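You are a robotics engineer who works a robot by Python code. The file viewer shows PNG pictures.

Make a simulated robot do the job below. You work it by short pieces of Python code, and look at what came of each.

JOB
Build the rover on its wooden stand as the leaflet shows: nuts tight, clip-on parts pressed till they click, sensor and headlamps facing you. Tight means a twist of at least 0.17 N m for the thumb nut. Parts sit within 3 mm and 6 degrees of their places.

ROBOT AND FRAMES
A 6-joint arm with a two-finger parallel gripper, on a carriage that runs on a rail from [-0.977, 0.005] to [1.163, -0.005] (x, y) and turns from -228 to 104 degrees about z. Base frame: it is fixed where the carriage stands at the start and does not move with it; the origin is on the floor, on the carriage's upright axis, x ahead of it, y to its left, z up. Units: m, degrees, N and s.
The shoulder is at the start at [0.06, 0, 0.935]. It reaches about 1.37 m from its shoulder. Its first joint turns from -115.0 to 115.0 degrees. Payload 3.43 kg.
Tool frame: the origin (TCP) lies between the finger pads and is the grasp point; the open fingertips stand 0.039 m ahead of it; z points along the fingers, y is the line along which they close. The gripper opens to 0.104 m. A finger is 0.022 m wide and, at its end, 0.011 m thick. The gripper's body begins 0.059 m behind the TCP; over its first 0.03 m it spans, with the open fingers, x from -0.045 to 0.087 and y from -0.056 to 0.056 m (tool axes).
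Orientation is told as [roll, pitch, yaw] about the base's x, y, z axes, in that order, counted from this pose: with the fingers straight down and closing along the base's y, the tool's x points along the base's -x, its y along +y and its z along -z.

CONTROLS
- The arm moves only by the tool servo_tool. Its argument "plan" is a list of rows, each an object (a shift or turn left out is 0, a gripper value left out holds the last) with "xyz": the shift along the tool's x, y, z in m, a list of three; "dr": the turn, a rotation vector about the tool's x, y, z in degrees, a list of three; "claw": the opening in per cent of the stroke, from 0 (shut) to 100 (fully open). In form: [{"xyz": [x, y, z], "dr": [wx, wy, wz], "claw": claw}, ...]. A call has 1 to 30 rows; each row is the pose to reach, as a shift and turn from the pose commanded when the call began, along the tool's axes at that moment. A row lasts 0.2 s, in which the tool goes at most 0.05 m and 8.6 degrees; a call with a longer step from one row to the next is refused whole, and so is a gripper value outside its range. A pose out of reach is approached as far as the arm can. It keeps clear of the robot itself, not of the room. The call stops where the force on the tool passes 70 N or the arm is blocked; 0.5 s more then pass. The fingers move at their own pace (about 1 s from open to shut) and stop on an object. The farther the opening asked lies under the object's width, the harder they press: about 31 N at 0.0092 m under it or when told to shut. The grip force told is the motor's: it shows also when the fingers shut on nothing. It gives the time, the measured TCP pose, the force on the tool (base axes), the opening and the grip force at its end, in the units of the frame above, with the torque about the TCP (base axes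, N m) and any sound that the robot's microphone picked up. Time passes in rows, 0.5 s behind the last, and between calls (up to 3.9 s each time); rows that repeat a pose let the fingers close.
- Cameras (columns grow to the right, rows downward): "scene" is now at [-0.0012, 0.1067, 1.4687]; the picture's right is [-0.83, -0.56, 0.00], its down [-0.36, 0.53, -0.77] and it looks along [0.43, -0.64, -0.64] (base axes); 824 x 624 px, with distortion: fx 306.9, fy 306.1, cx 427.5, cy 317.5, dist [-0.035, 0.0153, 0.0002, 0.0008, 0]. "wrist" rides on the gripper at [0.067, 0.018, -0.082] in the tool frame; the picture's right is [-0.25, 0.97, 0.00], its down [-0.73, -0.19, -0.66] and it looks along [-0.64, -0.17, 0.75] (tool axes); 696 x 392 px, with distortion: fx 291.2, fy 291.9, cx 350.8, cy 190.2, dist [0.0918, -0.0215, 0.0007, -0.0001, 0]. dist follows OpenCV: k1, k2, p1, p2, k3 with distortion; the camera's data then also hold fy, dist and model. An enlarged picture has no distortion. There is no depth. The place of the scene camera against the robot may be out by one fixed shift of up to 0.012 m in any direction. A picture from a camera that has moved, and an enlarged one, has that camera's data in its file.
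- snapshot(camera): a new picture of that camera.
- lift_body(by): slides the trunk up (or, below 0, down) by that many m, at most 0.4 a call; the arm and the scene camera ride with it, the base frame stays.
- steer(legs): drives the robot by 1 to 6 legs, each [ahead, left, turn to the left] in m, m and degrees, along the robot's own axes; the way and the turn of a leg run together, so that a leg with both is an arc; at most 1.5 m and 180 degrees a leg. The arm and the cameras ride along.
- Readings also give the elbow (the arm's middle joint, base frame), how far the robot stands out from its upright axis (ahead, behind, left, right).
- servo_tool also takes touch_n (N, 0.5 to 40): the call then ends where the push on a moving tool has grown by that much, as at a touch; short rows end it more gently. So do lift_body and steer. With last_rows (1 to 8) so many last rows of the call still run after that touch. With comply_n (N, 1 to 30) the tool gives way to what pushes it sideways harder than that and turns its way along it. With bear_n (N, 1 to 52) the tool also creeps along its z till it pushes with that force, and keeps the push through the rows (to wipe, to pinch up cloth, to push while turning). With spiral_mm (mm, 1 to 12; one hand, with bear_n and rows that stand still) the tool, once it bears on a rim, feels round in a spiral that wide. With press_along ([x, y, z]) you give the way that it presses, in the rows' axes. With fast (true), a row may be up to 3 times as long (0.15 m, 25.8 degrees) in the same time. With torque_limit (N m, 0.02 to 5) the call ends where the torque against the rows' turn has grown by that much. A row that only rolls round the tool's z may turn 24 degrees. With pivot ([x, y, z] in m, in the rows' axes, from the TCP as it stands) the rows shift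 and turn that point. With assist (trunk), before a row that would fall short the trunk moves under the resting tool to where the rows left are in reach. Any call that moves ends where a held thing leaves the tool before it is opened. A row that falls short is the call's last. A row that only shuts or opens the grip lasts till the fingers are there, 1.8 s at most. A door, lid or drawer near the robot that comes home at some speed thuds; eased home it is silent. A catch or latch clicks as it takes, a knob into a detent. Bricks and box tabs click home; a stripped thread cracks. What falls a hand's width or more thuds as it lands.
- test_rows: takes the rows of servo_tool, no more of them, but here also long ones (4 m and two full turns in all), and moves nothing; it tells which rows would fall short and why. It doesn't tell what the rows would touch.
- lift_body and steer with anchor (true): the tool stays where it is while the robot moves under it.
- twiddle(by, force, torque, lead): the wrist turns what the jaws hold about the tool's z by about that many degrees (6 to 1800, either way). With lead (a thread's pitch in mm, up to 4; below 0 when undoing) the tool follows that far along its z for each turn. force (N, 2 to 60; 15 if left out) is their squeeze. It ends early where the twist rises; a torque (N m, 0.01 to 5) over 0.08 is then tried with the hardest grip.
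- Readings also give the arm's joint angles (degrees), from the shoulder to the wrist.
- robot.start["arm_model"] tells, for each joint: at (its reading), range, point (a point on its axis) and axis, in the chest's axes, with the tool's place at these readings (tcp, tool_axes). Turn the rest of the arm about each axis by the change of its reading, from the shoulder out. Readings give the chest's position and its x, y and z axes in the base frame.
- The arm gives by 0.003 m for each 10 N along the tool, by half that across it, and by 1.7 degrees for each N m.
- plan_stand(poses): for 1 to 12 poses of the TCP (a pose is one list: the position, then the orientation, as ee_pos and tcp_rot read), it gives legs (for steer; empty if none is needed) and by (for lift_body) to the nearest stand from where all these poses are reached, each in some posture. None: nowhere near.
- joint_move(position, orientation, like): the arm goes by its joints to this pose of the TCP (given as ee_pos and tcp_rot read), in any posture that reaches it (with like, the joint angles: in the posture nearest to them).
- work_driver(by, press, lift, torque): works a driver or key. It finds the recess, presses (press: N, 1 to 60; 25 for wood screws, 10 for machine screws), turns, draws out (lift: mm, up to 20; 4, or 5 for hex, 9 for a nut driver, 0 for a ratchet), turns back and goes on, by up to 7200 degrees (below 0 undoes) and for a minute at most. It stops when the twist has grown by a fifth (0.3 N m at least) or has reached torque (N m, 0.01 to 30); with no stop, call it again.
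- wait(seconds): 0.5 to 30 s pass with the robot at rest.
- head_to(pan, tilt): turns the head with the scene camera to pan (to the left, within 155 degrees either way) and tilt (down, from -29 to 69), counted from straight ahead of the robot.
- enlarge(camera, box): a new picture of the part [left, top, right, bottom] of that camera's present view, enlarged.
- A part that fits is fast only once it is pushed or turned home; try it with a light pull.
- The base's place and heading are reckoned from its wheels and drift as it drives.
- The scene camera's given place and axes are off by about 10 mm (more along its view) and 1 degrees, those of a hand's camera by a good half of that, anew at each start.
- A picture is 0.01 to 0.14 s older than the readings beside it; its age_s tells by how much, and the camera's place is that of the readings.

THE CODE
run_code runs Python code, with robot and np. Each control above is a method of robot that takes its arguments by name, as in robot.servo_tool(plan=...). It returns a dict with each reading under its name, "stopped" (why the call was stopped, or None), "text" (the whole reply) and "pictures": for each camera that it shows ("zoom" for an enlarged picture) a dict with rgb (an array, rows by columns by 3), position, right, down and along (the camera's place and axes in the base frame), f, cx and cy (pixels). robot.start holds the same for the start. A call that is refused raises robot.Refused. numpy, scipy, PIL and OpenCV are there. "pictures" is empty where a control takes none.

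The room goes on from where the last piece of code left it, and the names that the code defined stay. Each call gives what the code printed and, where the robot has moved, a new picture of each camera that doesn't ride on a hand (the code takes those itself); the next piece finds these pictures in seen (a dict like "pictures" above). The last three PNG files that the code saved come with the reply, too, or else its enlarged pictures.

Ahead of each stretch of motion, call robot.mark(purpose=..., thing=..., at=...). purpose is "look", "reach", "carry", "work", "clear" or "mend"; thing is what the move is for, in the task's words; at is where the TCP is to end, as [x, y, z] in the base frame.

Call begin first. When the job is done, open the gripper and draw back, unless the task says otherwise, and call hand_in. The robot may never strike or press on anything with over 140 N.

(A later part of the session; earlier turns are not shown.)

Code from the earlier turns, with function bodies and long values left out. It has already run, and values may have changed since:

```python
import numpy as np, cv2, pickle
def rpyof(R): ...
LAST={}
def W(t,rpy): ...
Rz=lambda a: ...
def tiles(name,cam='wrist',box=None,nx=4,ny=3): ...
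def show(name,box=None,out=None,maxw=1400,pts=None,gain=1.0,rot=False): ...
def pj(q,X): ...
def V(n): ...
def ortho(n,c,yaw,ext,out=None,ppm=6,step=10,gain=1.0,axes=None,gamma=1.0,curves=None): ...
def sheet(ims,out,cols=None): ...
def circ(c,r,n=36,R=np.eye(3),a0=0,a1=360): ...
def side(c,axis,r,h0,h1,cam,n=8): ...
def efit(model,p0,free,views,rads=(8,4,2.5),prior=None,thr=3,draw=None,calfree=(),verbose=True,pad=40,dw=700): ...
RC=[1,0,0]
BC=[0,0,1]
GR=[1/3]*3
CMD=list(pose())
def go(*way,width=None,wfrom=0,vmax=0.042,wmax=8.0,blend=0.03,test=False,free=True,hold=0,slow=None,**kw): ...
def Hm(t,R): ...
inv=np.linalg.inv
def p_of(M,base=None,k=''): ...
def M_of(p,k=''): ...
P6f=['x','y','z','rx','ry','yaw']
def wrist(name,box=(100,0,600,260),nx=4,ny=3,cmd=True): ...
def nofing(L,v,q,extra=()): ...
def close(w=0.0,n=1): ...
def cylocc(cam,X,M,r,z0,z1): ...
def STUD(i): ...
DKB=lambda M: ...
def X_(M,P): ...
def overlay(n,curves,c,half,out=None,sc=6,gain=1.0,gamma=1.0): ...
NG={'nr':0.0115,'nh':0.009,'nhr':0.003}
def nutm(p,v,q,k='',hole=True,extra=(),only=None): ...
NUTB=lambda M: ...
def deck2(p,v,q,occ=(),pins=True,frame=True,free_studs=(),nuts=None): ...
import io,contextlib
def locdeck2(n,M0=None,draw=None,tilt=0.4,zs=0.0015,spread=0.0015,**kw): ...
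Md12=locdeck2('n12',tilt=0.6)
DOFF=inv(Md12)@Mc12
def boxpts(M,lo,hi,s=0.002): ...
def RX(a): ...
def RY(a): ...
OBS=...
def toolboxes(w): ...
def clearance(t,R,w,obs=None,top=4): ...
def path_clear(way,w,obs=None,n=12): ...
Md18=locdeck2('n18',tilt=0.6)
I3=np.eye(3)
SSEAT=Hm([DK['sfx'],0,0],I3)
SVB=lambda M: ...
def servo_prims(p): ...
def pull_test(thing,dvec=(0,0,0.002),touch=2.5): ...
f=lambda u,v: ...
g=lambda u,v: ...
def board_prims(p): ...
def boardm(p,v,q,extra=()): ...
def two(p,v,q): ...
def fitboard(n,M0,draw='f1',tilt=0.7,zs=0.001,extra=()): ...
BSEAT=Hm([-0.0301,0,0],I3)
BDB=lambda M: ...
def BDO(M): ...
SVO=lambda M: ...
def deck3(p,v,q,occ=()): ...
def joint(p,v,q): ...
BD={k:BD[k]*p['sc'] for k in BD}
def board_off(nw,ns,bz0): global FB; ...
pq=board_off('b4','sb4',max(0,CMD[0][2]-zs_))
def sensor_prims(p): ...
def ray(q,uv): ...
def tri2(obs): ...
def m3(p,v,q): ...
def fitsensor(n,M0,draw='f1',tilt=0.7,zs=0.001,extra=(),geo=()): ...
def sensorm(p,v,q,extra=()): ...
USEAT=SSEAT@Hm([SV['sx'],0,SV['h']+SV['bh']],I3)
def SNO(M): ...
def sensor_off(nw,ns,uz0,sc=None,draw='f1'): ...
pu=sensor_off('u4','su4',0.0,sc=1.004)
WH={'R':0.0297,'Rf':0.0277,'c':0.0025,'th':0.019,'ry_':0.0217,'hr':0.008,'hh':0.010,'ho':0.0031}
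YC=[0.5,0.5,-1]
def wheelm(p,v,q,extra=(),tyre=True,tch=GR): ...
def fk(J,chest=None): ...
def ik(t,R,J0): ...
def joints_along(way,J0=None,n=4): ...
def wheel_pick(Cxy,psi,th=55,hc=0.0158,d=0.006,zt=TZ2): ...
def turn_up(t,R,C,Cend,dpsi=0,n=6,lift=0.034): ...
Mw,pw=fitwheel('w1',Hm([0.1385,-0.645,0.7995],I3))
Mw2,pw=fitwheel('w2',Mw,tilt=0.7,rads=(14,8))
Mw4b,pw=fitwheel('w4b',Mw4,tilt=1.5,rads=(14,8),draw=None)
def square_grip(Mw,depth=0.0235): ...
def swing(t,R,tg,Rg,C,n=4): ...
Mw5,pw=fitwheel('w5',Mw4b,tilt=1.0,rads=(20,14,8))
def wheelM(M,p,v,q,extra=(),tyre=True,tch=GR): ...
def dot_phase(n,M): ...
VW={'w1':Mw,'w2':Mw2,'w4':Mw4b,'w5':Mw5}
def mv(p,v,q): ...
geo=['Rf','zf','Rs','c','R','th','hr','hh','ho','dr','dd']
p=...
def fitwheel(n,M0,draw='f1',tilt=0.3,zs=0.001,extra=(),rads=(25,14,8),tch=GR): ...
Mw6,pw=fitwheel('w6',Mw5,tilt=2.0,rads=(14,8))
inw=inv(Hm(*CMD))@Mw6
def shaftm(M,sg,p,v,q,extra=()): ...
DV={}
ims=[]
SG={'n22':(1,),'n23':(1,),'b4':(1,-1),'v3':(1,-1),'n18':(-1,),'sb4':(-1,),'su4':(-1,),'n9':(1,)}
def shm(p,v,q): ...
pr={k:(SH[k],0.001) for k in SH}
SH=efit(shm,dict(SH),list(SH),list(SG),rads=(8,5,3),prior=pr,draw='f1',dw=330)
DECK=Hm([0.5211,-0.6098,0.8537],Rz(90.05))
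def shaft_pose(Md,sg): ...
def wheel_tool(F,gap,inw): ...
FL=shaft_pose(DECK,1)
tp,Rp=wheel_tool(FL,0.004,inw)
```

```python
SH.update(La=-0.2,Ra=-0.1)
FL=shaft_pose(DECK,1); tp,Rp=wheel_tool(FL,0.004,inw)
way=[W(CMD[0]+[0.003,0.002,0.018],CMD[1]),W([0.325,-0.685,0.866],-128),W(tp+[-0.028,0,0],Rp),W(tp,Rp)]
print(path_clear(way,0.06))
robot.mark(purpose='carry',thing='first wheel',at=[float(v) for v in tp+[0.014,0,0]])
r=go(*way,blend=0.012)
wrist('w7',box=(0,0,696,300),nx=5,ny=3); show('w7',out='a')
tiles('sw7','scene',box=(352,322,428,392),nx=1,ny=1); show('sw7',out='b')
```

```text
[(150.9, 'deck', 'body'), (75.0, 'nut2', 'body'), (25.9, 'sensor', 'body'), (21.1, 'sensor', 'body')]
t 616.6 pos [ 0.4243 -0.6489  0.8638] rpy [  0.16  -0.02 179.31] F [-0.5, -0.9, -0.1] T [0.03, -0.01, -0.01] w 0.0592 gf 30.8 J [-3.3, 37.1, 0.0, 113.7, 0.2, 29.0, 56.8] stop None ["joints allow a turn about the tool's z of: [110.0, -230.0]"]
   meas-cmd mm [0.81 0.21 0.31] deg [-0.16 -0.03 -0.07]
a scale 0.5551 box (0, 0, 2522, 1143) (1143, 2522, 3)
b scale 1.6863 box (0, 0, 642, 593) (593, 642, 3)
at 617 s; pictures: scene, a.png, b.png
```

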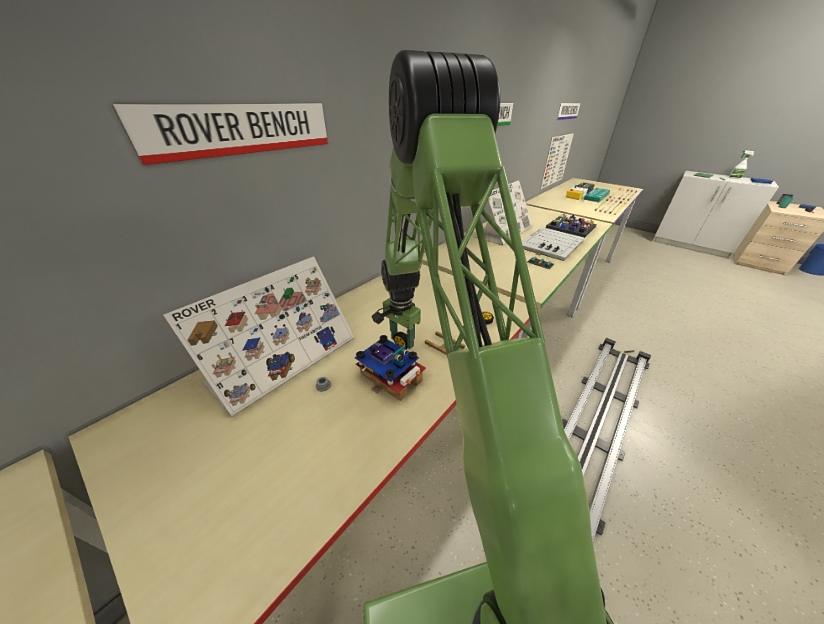

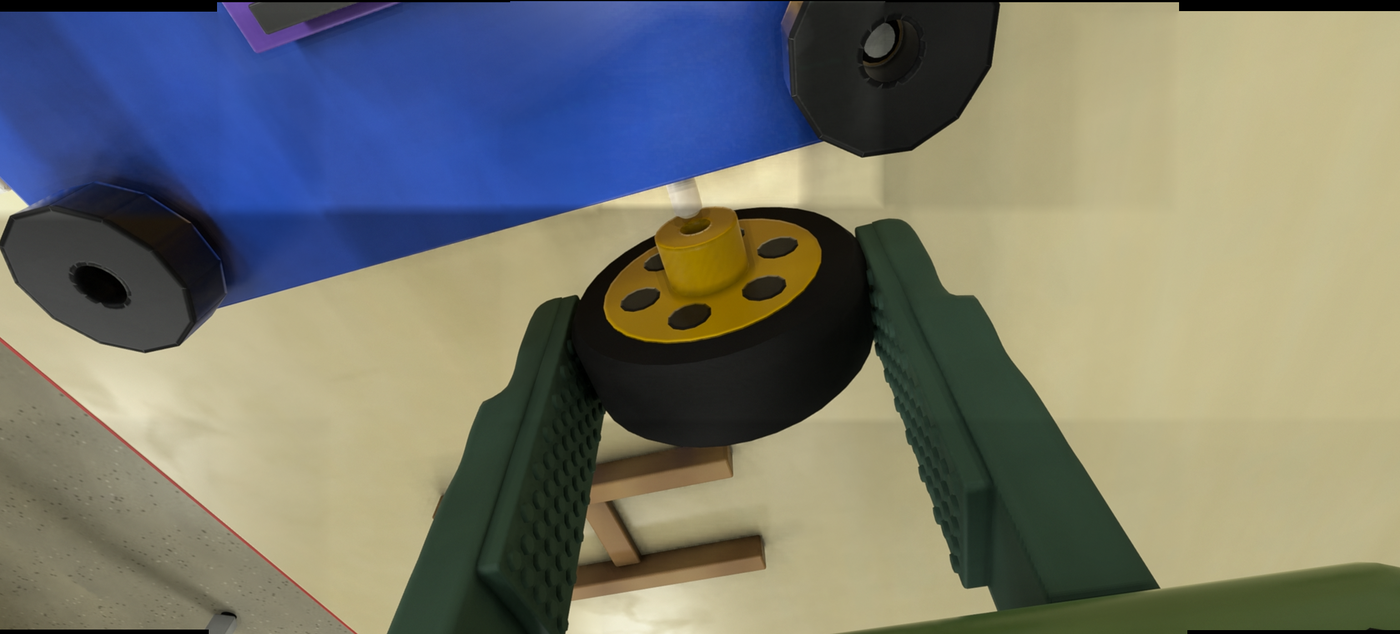

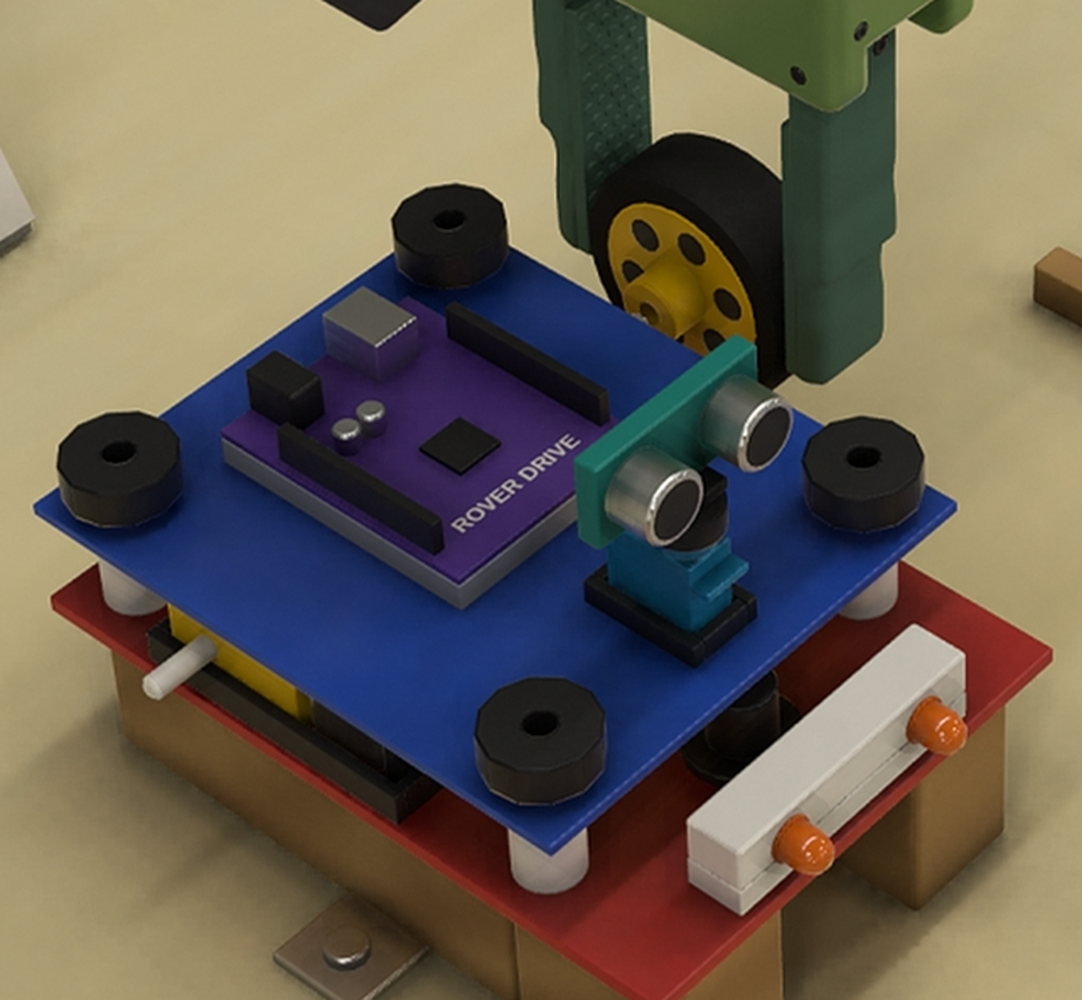

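```python
NYAW={0:-4,1:7.5,2:22,3:13.5}
def nuts_on(Mdk,p,v,q,extra,idx):
    L=[]
    for i in idx:
        N=Mdk@DOFF@STUD(i)@Hm([0,0,0.0259+p['nuth']],Rz(p['ny%d'%i]-90))
        L+=nutm(p_of(N,NG),v,q,hole=False,extra=extra,only='top')
    return L
def WHO(M): return [(M,np.array([-0.0305,-0.0305,-0.0208]),np.array([0.0305,0.0305,0.0002]))]
def wheel_off(nw,ns,sg,inw,draw='f1',nidx=None):
    nidx=nidx or ((0,2) if sg>0 else (1,3))
    Mw0=Hm(*CMD)@inw; Ms0=M_of(pu,'s'); F0=shaft_pose(DECK,sg); rel0=inv(F0)@Mw0
    def Wl(p,Mdk): return shaft_pose(Mdk,sg)@Hm(rel0[:3,3]+[p['qx'],p['qy'],p['qz']],rel0[:3,:3]@RX(p['ax'])@RY(p['ay']))
    T=Ms0@inv(DECK)@Hm(*CMD); w=LAST['grip_width']
    FB=[(T,np.array([-0.015,s*w/2 if s>0 else -w/2-0.021,-0.06]),np.array([0.015,w/2+0.021 if s>0 else -w/2,0.034])) for s in (1,-1)]+[(T,np.array([-0.047,-0.058,-0.2]),np.array([0.03,0.058,-0.057])),(T,np.array([0.03,-0.005,-0.14]),np.array([0.1,0.04,-0.057]))]
    def jm(p,v,q):
        Mdk=M_of(p,'w' if v==nw else 's'); Mwl=Wl(p,Mdk)
        Mb_=Mdk@BSEAT@Hm([-0.0003,0.0001,0],I3); Msv_=Mdk@SSEAT; Mu=Mdk@USEAT
        ex=(FB if v!=nw else [])
        top=BDO(Mb_)+SVO(Msv_)+SNO(Mu); nb=[NUTB(Mdk@DOFF@STUD(i)@Hm([0,0,0.039],I3)) for i in range(4)]
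        pp=dict(WH); pp['ph']=p['ph']
        L=wheelM(Mwl,pp,v,q,ex+top+nb+[DKB(Mdk)])
        wo=WHO(Mwl) if (v!=nw and sg<0) else []
        L+=deck2(p_of(Mdk),v,q,occ=top+ex+wo,pins=False,frame=(v!=nw))
        L+=boardm(p_of(Mb_,BD),v,q,SNO(Mu)+ex+wo)
        L+=nuts_on(Mdk,p,v,q,ex+SNO(Mu)+wo,nidx if v==nw else range(4))
        S=shaftm(Mdk,sg,SH,v,q,ex+wo); hub=lambda X:cylocc(q['position'],X,Mwl,0.0082,0.0002,WH['hh']-0.0002)
        L+=[(X,T_,ok&~hub(X),ch,pol) for X,T_,ok,ch,pol in S]
        return L
    p={'qx':0,'qy':0,'qz':0,'ax':0,'ay':0,'ph':0,'nuth':0.0129}
    for i in range(4): p['ny%d'%i]=NYAW[i]
    for k,Mx in (('w',DECK),('s',Ms0)):
        for kk,vv in p_of(Mx).items(): p[k+kk]=vv
    pr={'sz':(p['sz'],0.0002),'srx':(-0.1,0.1),'sry':(-0.3,0.1),'wrx':(0,0.25),'wry':(0,0.25),'wyaw':(p['wyaw'],0.4),'wz':(p['wz'],0.0015),'wx':(p['wx'],0.003),'wy':(p['wy'],0.003),'nuth':(0.0129,0.0004),'ax':(0,1),'ay':(0,1)}
    pr.update({'ny%d'%i:(NYAW[i],4) for i in range(4)})
    # the wheel is known in the wrist picture: start the deck's place there from a coarse fit that carries the wheel along
    def jm0(p,v,q):
        pp=dict(p); Fw=shaft_pose(M_of(p,'w'),sg); d=(inv(Fw)@Mw0)[:3,3]-rel0[:3,3]; pp.update(qx=d[0],qy=d[1],qz=d[2]); return jm(pp,v,q)
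    p=efit(jm0,p,['wx','wy','wz'],[nw],rads=(20,12,7),prior={k:pr[k] for k in ('wx','wy','wz')},verbose=False)
    d=(inv(shaft_pose(M_of(p,'w'),sg))@Mw0)[:3,3]-rel0[:3,3]; p.update(qx=d[0],qy=d[1],qz=d[2])
    p=efit(jm,p,[k+kk for k in 'ws' for kk in P6f]+['qx','qy','qz','ax','ay','ph','nuth']+['ny%d'%i for i in range(4)],[nw,ns],rads=(8,5,3),prior=pr,draw=draw,dw=800)
    Mdk=M_of(p,'w'); Mwl=Wl(p,Mdk); F=shaft_pose(Mdk,sg); hub=X_(Mwl,[0,0,WH['hh']])[0]
    e=hub-F[:3,3]; print('hub - shaft tip, base axes mm',e*1000,' axle error deg',np.degrees(np.cross(Mwl[:3,2],-F[:3,2])))
    print('  wheel in hand',X_(inv(Hm(*CMD))@Mwl,[0,0,-0.0102])[0]*1000)
    return e,Mwl,F,p
e,Mwl,F,pj_=wheel_off('w7','sw7',1,inw)
```

```text
wx=0.51949(0.00003)  wy=-0.61000(0.00007)  wz=0.85357(0.00015)  wrx=-0.25072(0.10453)  wry=-0.19242(0.05551)  wyaw=90.10824(0.02920)  sx=0.51923(0.00010)  sy=-0.60977(0.00011)  sz=0.85323(0.00013)  srx=-0.00799(0.03782)  sry=-0.29987(0.03665)  syaw=89.81103(0.03873)  qx=0.00021(0.00007)  qy=-0.00069(0.00009)  qz=-0.00152(0.00005)  ax=-0.19027(0.09214)  ay=-0.17125(0.10282)  ph=-0.11352(0.17343)  nuth=0.01325(0.00008)  ny0=-3.61967(1.59119)  ny1=7.53452(2.80000)  ny2=21.40494(1.57967)  ny3=13.73248(2.07328)
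{'w7': (244, 0.4), 'sw7': (481, 0.22)}
hub - shaft tip, base axes mm [-2.4804  0.21    0.638 ]  axle error deg [-0.0005 -0.2556  0.0133]
  wheel in hand [ 1.6233  0.1847 24.6573]
at 617 s; pictures: f1.png
```

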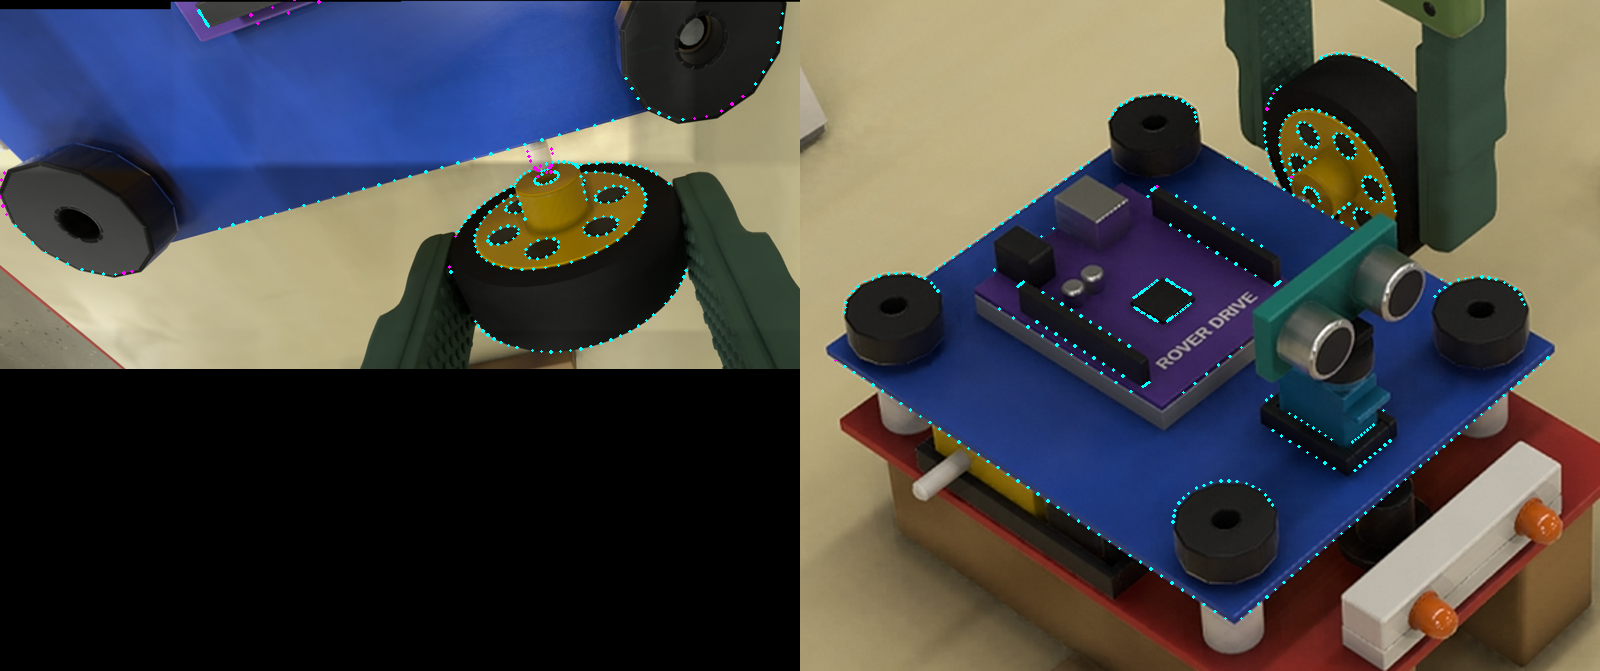

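```python
hub=X_(Mwl,[0,0,WH['hh']])[0]
Ls=shaftm(M_of(pj_,'w'),1,SH,'w7',V('w7')); P=np.vstack([X[ok] for X,T,ok,_,_ in Ls])
a=overlay('w7',[P,circ(hub,WH['ho'],n=20,R=Mwl[:3,:3])[0]],F[:3,3],70,sc=5)
b=ortho('w7',hub,0,(-8,12,-10,10),ppm=35,step=1)
Ms_=M_of(pj_,'s'); Mws=Ms_@inv(M_of(pj_,'w'))@Mwl; hs=X_(Mws,[0,0,WH['hh']])[0]; Fs=shaft_pose(Ms_,1)
tiles('sw7b','scene',box=(390,336,404,350),nx=1,ny=1)
c=overlay('sw7b',[circ(Fs[:3,3]-Fs[:3,2]*0.001,0.00273,n=20,R=Fs[:3,:3])[0],circ(hs,WH['ho'],n=20,R=Mws[:3,:3])[0]],hs,int(V('sw7b')['f']*0.012),sc=350/int(V('sw7b')['f']*0.012),gain=1.5)
sheet([a,b,c],'o1',cols=3)
```

```text
at 617 s; pictures: none, as the robot has not moved
```

```python
print(a.size,b.size,c.size); a.save('a.png'); b.save('b.png'); c.save('c.png')
```

```text
(700, 700) (700, 700) (700, 700)
at 617 s; pictures: a.png, b.png, c.png
```

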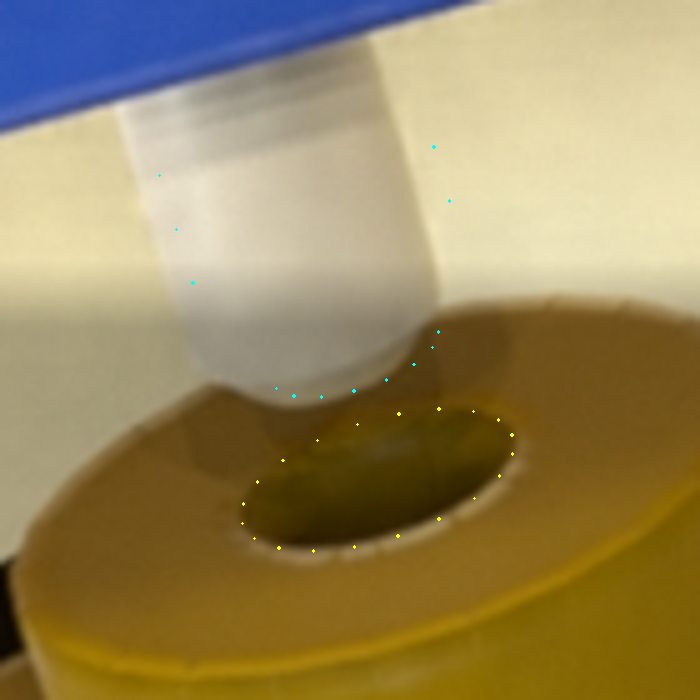

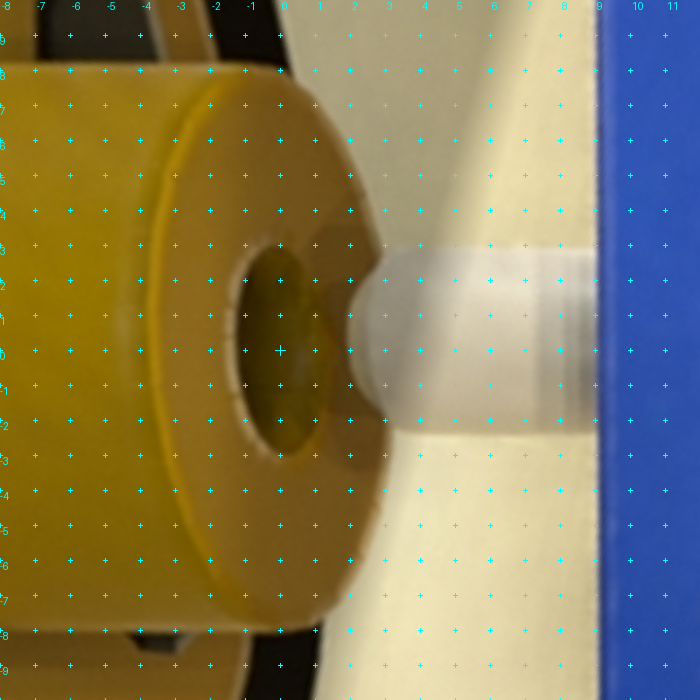

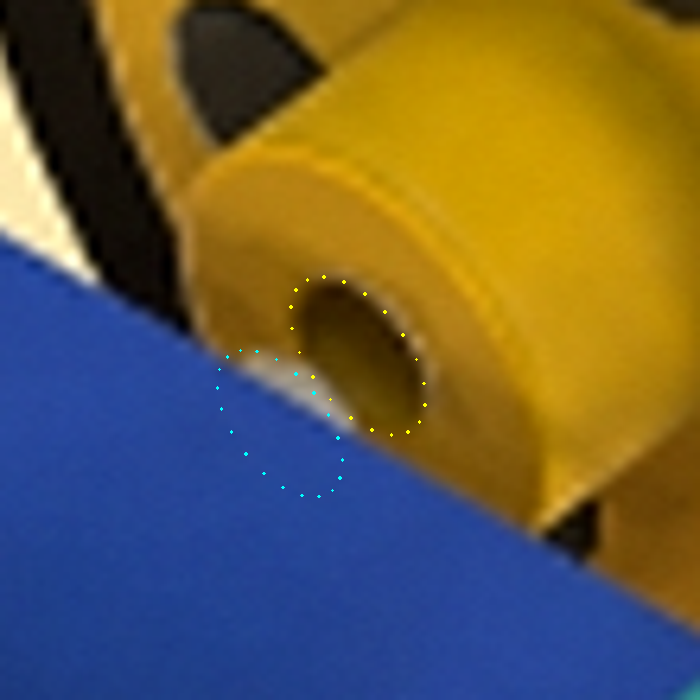

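```python
t,R=CMD[0].copy(),CMD[1].copy(); n=-F[:3,2]; n[2]=0
d=np.array([0,0.0003,-0.0006]); t_tip=t+d+n*0.0025
robot.mark(purpose='work',thing='first wheel',at=[float(v) for v in t_tip+n*0.011])
r=go(W(t+d+n*0.001,R),W(t_tip+n*0.016,R),vmax=0.0012,blend=0.0003,touch_n=8,free=False)
print('on the shaft mm',(CMD[0]-t_tip)@n*1000)
wrist('w8',box=(0,0,696,300),nx=5,ny=3); show('w8',out='a')
tiles('sw8','scene',box=(352,322,428,392),nx=1,ny=1); show('sw8',out='b')
```

```text
t 620.4 pos [ 0.439  -0.6486  0.8639] rpy [  0.11  -0.09 179.4 ] F [-3.3, 0.5, -0.1] T [0.02, 0.08, 0.05] w 0.0592 gf 30.4 J [-4.3, 36.7, 0.0, 114.7, -0.1, 28.4, 57.9] stop stopped in row 17: the force on the tool changed by as much as was asked; the commanded pose now lies on the row's line, as far along as the tool got ["joints allow a turn about the tool's z of: [110.0, -230.0]", 'heard: snap', "stopped in row 17: the force on the tool changed by as much as was asked; the commanded pose now lies on the row's line, as far along as the tool got"]
   meas-cmd mm [-3.02  0.29  1.01] deg [-0.11  0.04  0.02]
   cmd now [ 0.4382 -0.6489  0.8628]
on the shaft mm 12.184708879923681
a scale 0.5551 box (0, 0, 2522, 1143) (1143, 2522, 3)
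b scale 1.6863 box (0, 0, 642, 593) (593, 642, 3)
at 620 s; pictures: scene, a.png, b.png
```

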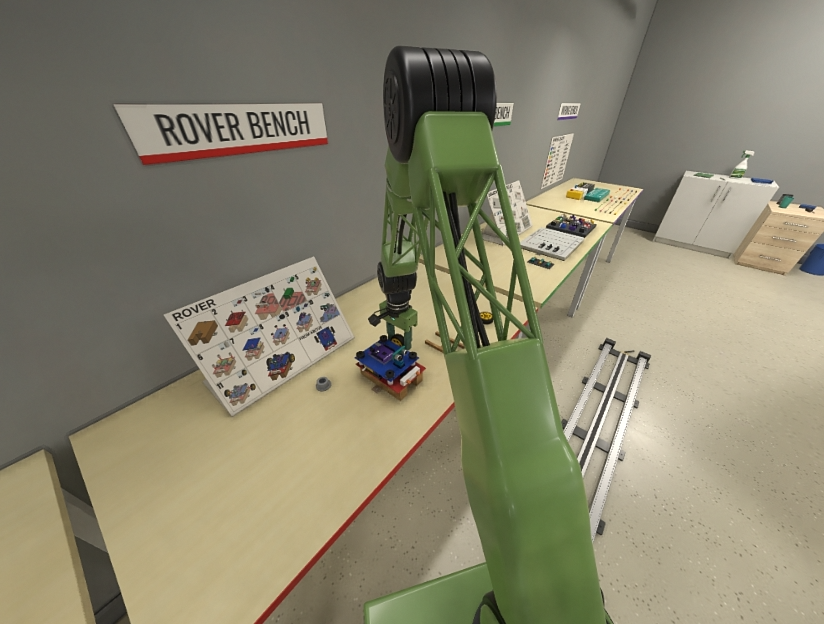

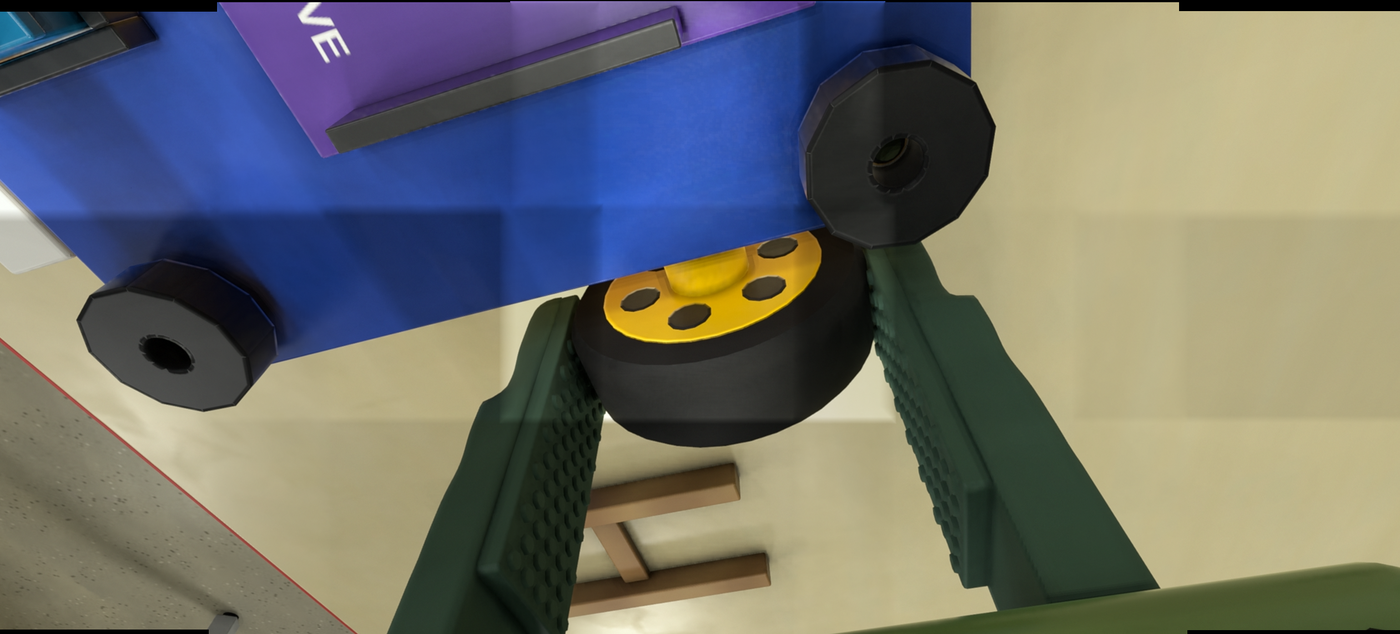

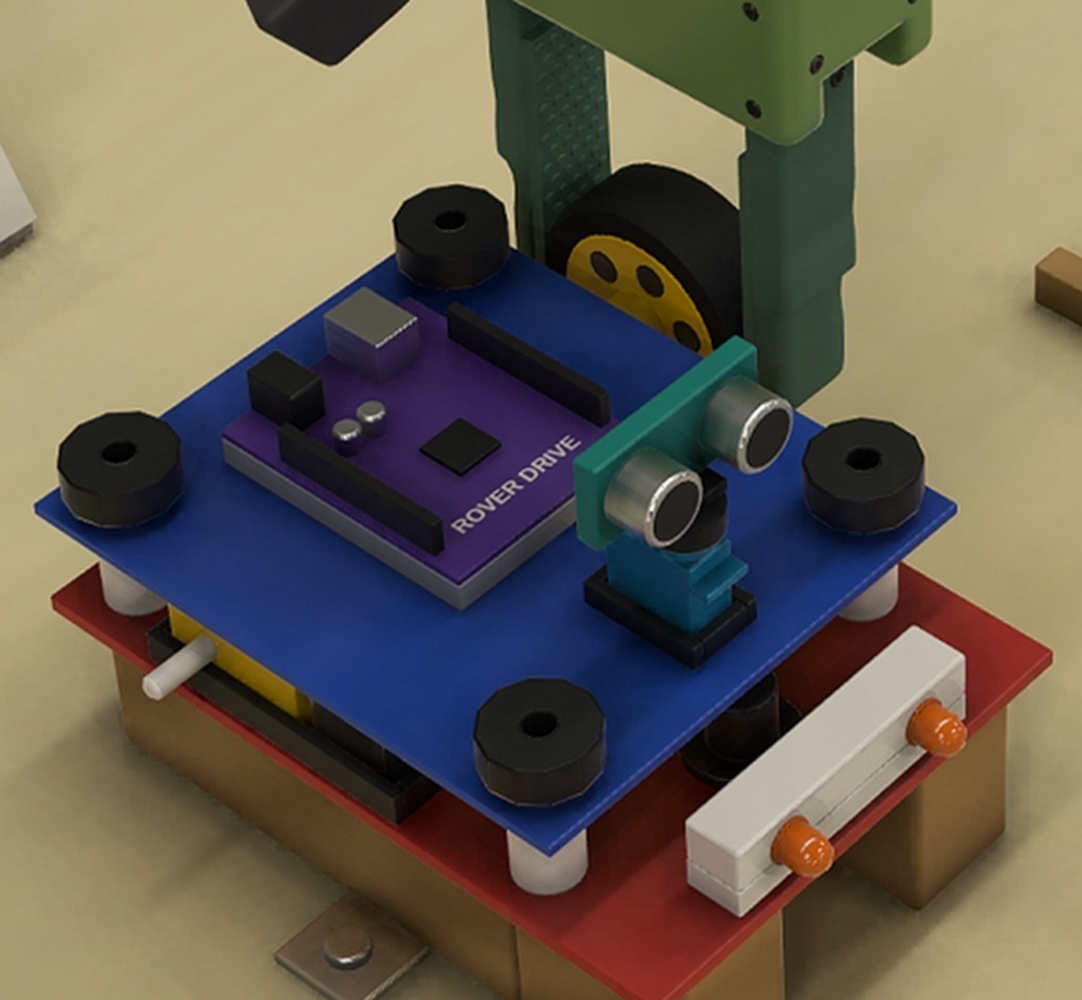

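```python
r=pull_test('first wheel',-n*0.005,touch=5.5)
wrist('w9',box=(0,0,696,300),nx=5,ny=3)
tiles('sw9','scene',box=(352,322,428,392),nx=1,ny=1)
e,Mwl,F,pj2=wheel_off('w9','sw9',1,inw)
print('wheel face in deck frame mm',(inv(M_of(pj2,'w'))@Mwl)[:3,3]*1000)
ims=[ortho(n_,[0.087,-0.534,0.7995],0,(-45,45,-45,45),ppm=5,step=10,gamma=0.7) for n_ in ('s2','s3','w1')]
sheet(ims,'o2',cols=3)
```

```text
t 623.0 pos [ 0.436  -0.6507  0.8636] rpy [  0.14   0.07 179.3 ] F [0.5, -0.9, 0.8] T [-0.03, -0.03, 0.01] w 0.0592 gf 30.3 J [-4.1, 36.8, 0.0, 114.5, 0.1, 28.5, 57.6] stop stopped in row 10: the force on the tool changed by as much as was asked; the commanded pose now lies on the row's line, as far along as the tool got ["joints allow a turn about the tool's z of: [110.0, -230.0]", 'heard: pop', "stopped in row 10: the force on the tool changed by as much as was asked; the commanded pose now lies on the row's line, as far along as the tool got"]
   meas-cmd mm [ 2.76 -1.85  0.71] deg [-0.14 -0.12 -0.07]
   cmd now [ 0.4355 -0.6489  0.8628]
pulled mm [-2.7175  0.0044  0.    ]
wx=0.51990(0.00002)  wy=-0.60953(0.00004)  wz=0.85314(0.00006)  wrx=0.18037(0.04913)  wry=-0.03886(0.03128)  wyaw=90.14717(0.03351)  sx=0.51890(0.00010)  sy=-0.60976(0.00011)  sz=0.85315(0.00013)  srx=-0.00129(0.03957)  sry=-0.29530(0.03878)  syaw=89.74404(0.03996)  qx=-0.00018(0.00004)  qy=-0.00042(0.00008)  qz=-0.00112(0.00006)  ax=-0.09207(0.12043)  ay=0.00552(0.12415)  ph=0.04528(0.19699)  nuth=0.01334(0.00006)  ny0=-4.22941(1.39931)  ny1=7.48095(2.47224)  ny2=21.94829(1.04698)  ny3=13.38467(2.11909)
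{'w9': (203, 0.4), 'sw9': (427, 0.28)}
hub - shaft tip, base axes mm [ 9.0869  0.1127 -0.2193]  axle error deg [ 0.0002 -0.061   0.0691]
  wheel in hand [ 1.5471  0.1726 24.6162]
wheel face in deck frame mm [-39.3838  72.7567 -15.1632]
at 623 s; pictures: scene, f1.png, o2.png
```

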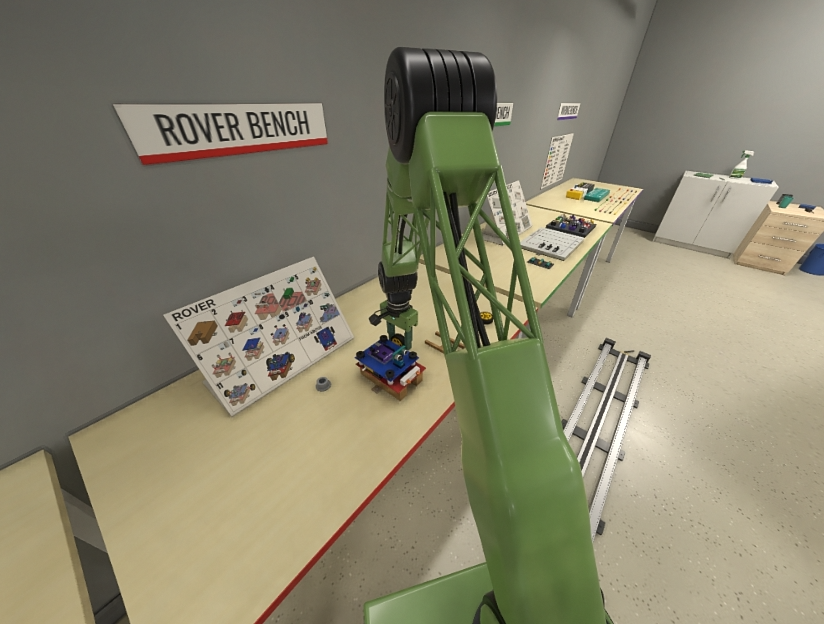

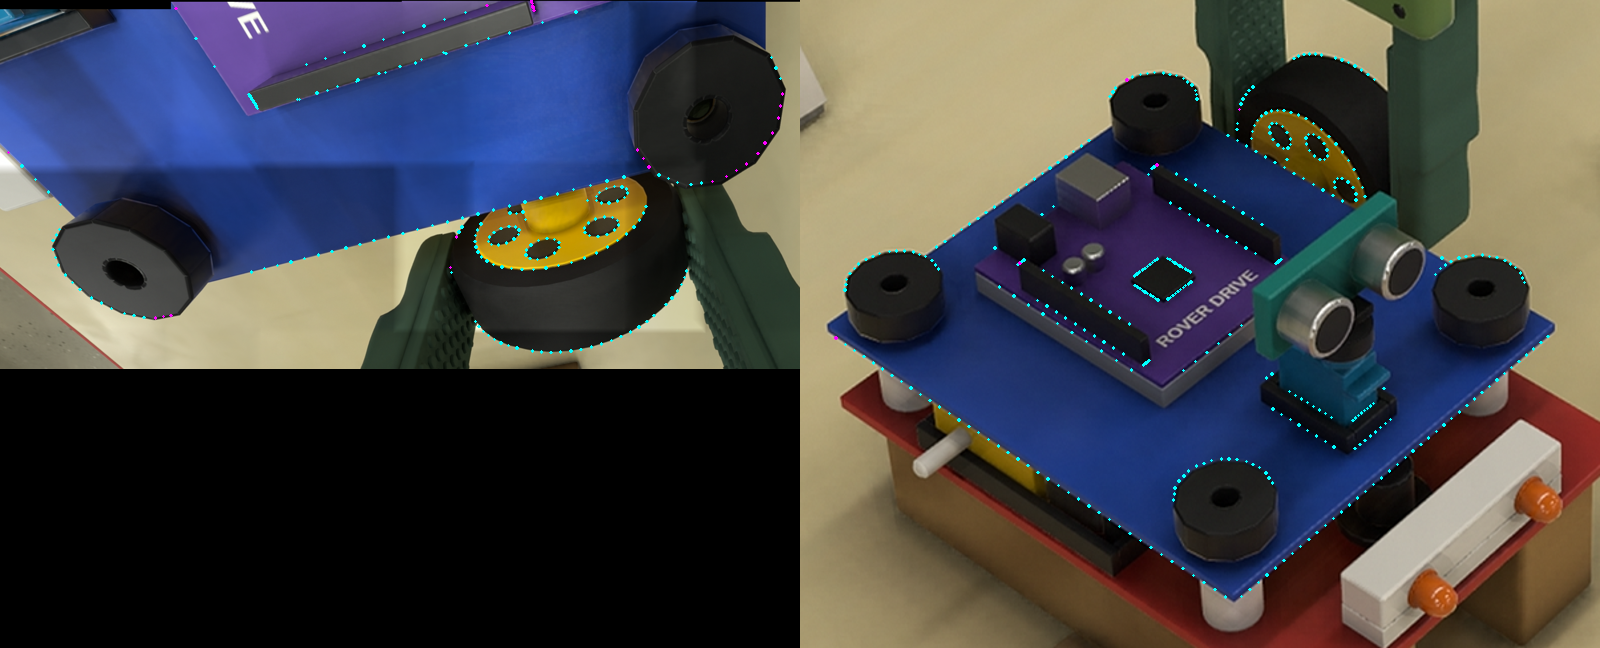

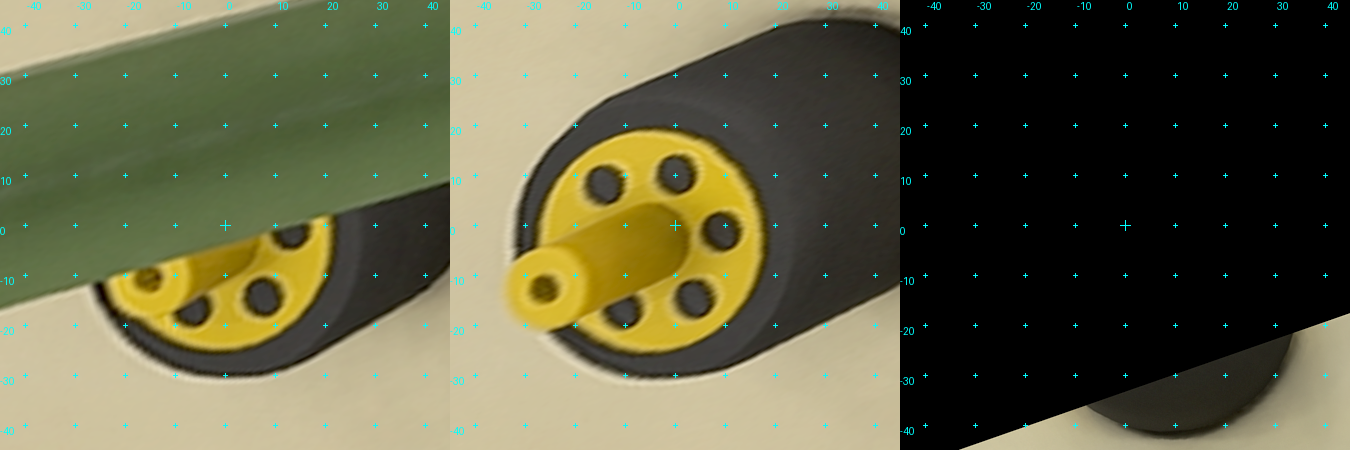

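```python
t,R=CMD[0].copy(),CMD[1].copy()
t_tip=t-n*0.0091
robot.mark(purpose='mend',thing='first wheel',at=[float(v) for v in t_tip+n*0.0115])
r=go(W(t_tip-n*0.001,R),vmax=0.003,free=False)
r=go(W(t_tip+n*0.017,R),vmax=0.0012,blend=0.0003,touch_n=9,free=False)
print('on the shaft mm',(CMD[0]-t_tip)@n*1000)
wrist('w10',box=(0,0,696,300),nx=5,ny=3)
tiles('sw10','scene',box=(352,322,428,392),nx=1,ny=1)
e,Mwl,F,pj2=wheel_off('w10','sw10',1,inw)
print('wheel face in deck frame mm',(inv(M_of(pj2,'w'))@Mwl)[:3,3]*1000)
```

```text
t 624.3 pos [ 0.4237 -0.6498  0.8631] rpy [  0.17  -0.05 179.29] F [0.4, 1.1, 0.1] T [-0.02, 0.0, -0.02] w 0.0592 gf 31.0 J [-3.4, 37.1, 0.0, 113.8, 0.2, 28.9, 56.8] stop None ["joints allow a turn about the tool's z of: [110.0, -230.0]"]
   meas-cmd mm [-1.69 -0.98  0.24] deg [-0.17 -0.   -0.09]
t 627.8 pos [ 0.4384 -0.6482  0.864 ] rpy [  0.1   -0.18 179.42] F [-2.5, -0.1, -0.4] T [0.03, 0.11, 0.04] w 0.0592 gf 30.5 J [-4.3, 36.7, 0.0, 114.7, -0.2, 28.3, 58.0] stop stopped in row 15: the force on the tool changed by as much as was asked; the commanded pose now lies on the row's line, as far along as the tool got ["joints allow a turn about the tool's z of: [110.0, -230.0]", 'heard: snap', "stopped in row 15: the force on the tool changed by as much as was asked; the commanded pose now lies on the row's line, as far along as the tool got"]
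   meas-cmd mm [-5.02  0.69  1.11] deg [-0.1   0.13  0.05]
   cmd now [ 0.4379 -0.6489  0.8628]
on the shaft mm 11.54993935366416
wx=0.52077(0.00002)  wy=-0.60955(0.00003)  wz=0.85287(0.00005)  wrx=0.04212(0.04910)  wry=-0.01222(0.02705)  wyaw=90.06949(0.03010)  sx=0.51958(0.00010)  sy=-0.60974(0.00011)  sz=0.85314(0.00013)  srx=-0.02564(0.03890)  sry=-0.29695(0.03850)  syaw=89.74167(0.04139)  qx=-0.00025(0.00004)  qy=-0.00085(0.00009)  qz=-0.00029(0.00008)  ax=0.06948(0.15389)  ay=-0.05090(0.12439)  ph=0.00002(0.20528)  nuth=0.01338(0.00005)  ny0=-4.11982(1.67238)  ny1=7.53878(2.48064)  ny2=22.54460(0.80873)  ny3=13.60896(2.14819)
{'w10': (202, 0.39), 'sw10': (422, 0.29)}
hub - shaft tip, base axes mm [10.7101  0.054   0.2479]  axle error deg [-0.      0.0129 -0.0852]
  wheel in hand [ 1.568   0.1909 24.6511]
wheel face in deck frame mm [-39.4598  71.1346 -14.73  ]
at 628 s; pictures: scene, f1.png
```

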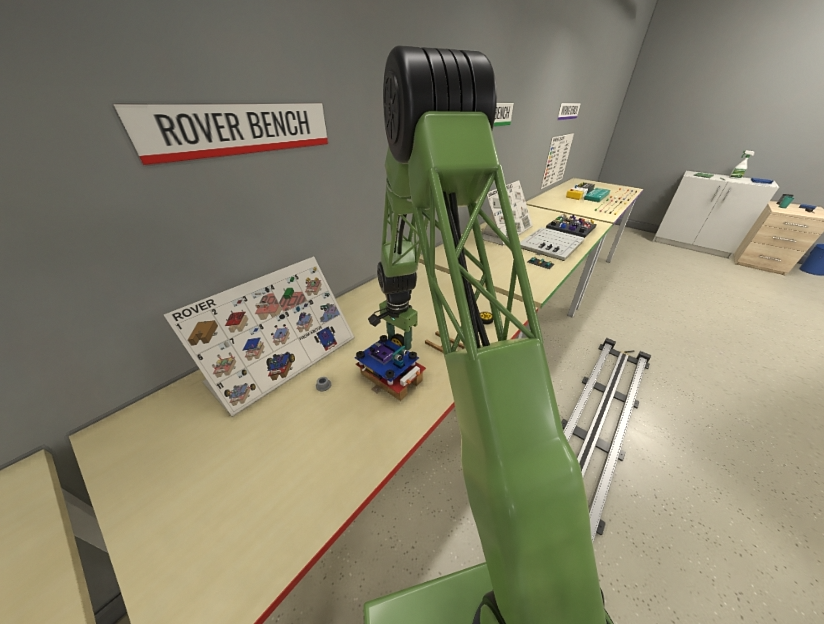

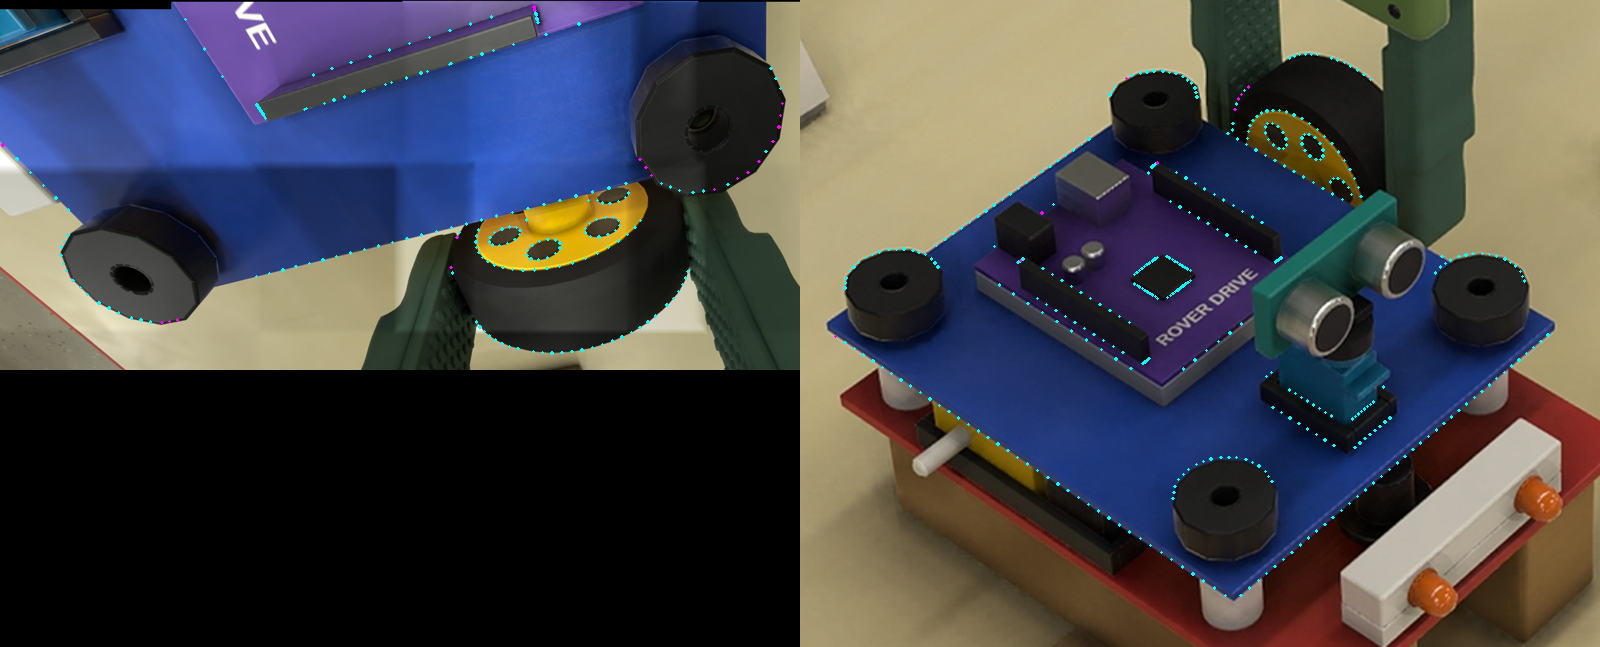

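```python
def soft_pull(thing,dvec,net=1.8):
    robot.mark(purpose='work',thing=thing,at=[float(v) for v in CMD[0]])
    u=np.array(dvec)/np.linalg.norm(dvec); t,R=CMD[0].copy(),CMD[1].copy()
    f0=max(0,float(np.array(LAST['contact_force'])@u))
    r=go(W(t+np.array(dvec),R),vmax=0.0003,blend=0.0001,touch_n=min(f0,2.0)+net,free=False)
    print('start push',f0,'pulled mm',(CMD[0]-t)@u*1000)
    return r
r=soft_pull('first wheel',-n*0.003)
wrist('w11',box=(0,0,696,300),nx=5,ny=3)
tiles('sw11','scene',box=(352,322,428,392),nx=1,ny=1)
e,Mwl,F,pj2=wheel_off('w11','sw11',1,inw,draw=None)
print('wheel face in deck frame mm',(inv(M_of(pj2,'w'))@Mwl)[:3,3]*1000)
```

```text
t 630.2 pos [ 0.4357 -0.6495  0.8643] rpy [  0.07   0.13 179.43] F [2.0, 0.1, 0.1] T [0.03, -0.03, -0.01] w 0.0592 gf 30.9 J [-4.1, 36.8, 0.0, 114.5, 0.3, 28.6, 57.5] stop None ["joints allow a turn about the tool's z of: [110.0, -230.0]"]
   meas-cmd mm [ 0.77 -0.6   1.46] deg [-0.08 -0.18  0.05]
start push 2.4998351085399726 pulled mm 2.9999714317476562
wx=0.51900(0.00002)  wy=-0.60931(0.00003)  wz=0.85273(0.00005)  wrx=0.33454(0.04724)  wry=0.02976(0.02585)  wyaw=90.01982(0.03089)  sx=0.51942(0.00010)  sy=-0.60988(0.00011)  sz=0.85316(0.00013)  srx=-0.00112(0.03902)  sry=-0.28689(0.03820)  syaw=89.66317(0.03989)  qx=-0.00053(0.00003)  qy=-0.00060(0.00008)  qz=-0.00216(0.00006)  ax=0.16159(0.13232)  ay=0.06781(0.12436)  ph=0.14009(0.20263)  nuth=0.01338(0.00006)  ny0=-3.94396(1.97219)  ny1=7.55609(2.46179)  ny2=22.22350(0.63760)  ny3=13.64266(2.14595)
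{'w11': (208, 0.41), 'sw11': (426, 0.28)}
hub - shaft tip, base axes mm [ 9.5749 -0.2354 -0.0259]  axle error deg [ 0.0001  0.162  -0.0669]
  wheel in hand [ 1.5569  0.1692 24.6178]
wheel face in deck frame mm [-39.7362  72.2698 -14.9827]
at 630 s; pictures: scene, 2433_zoom.png, 2434_zoom.png, 2436_zoom.png
```

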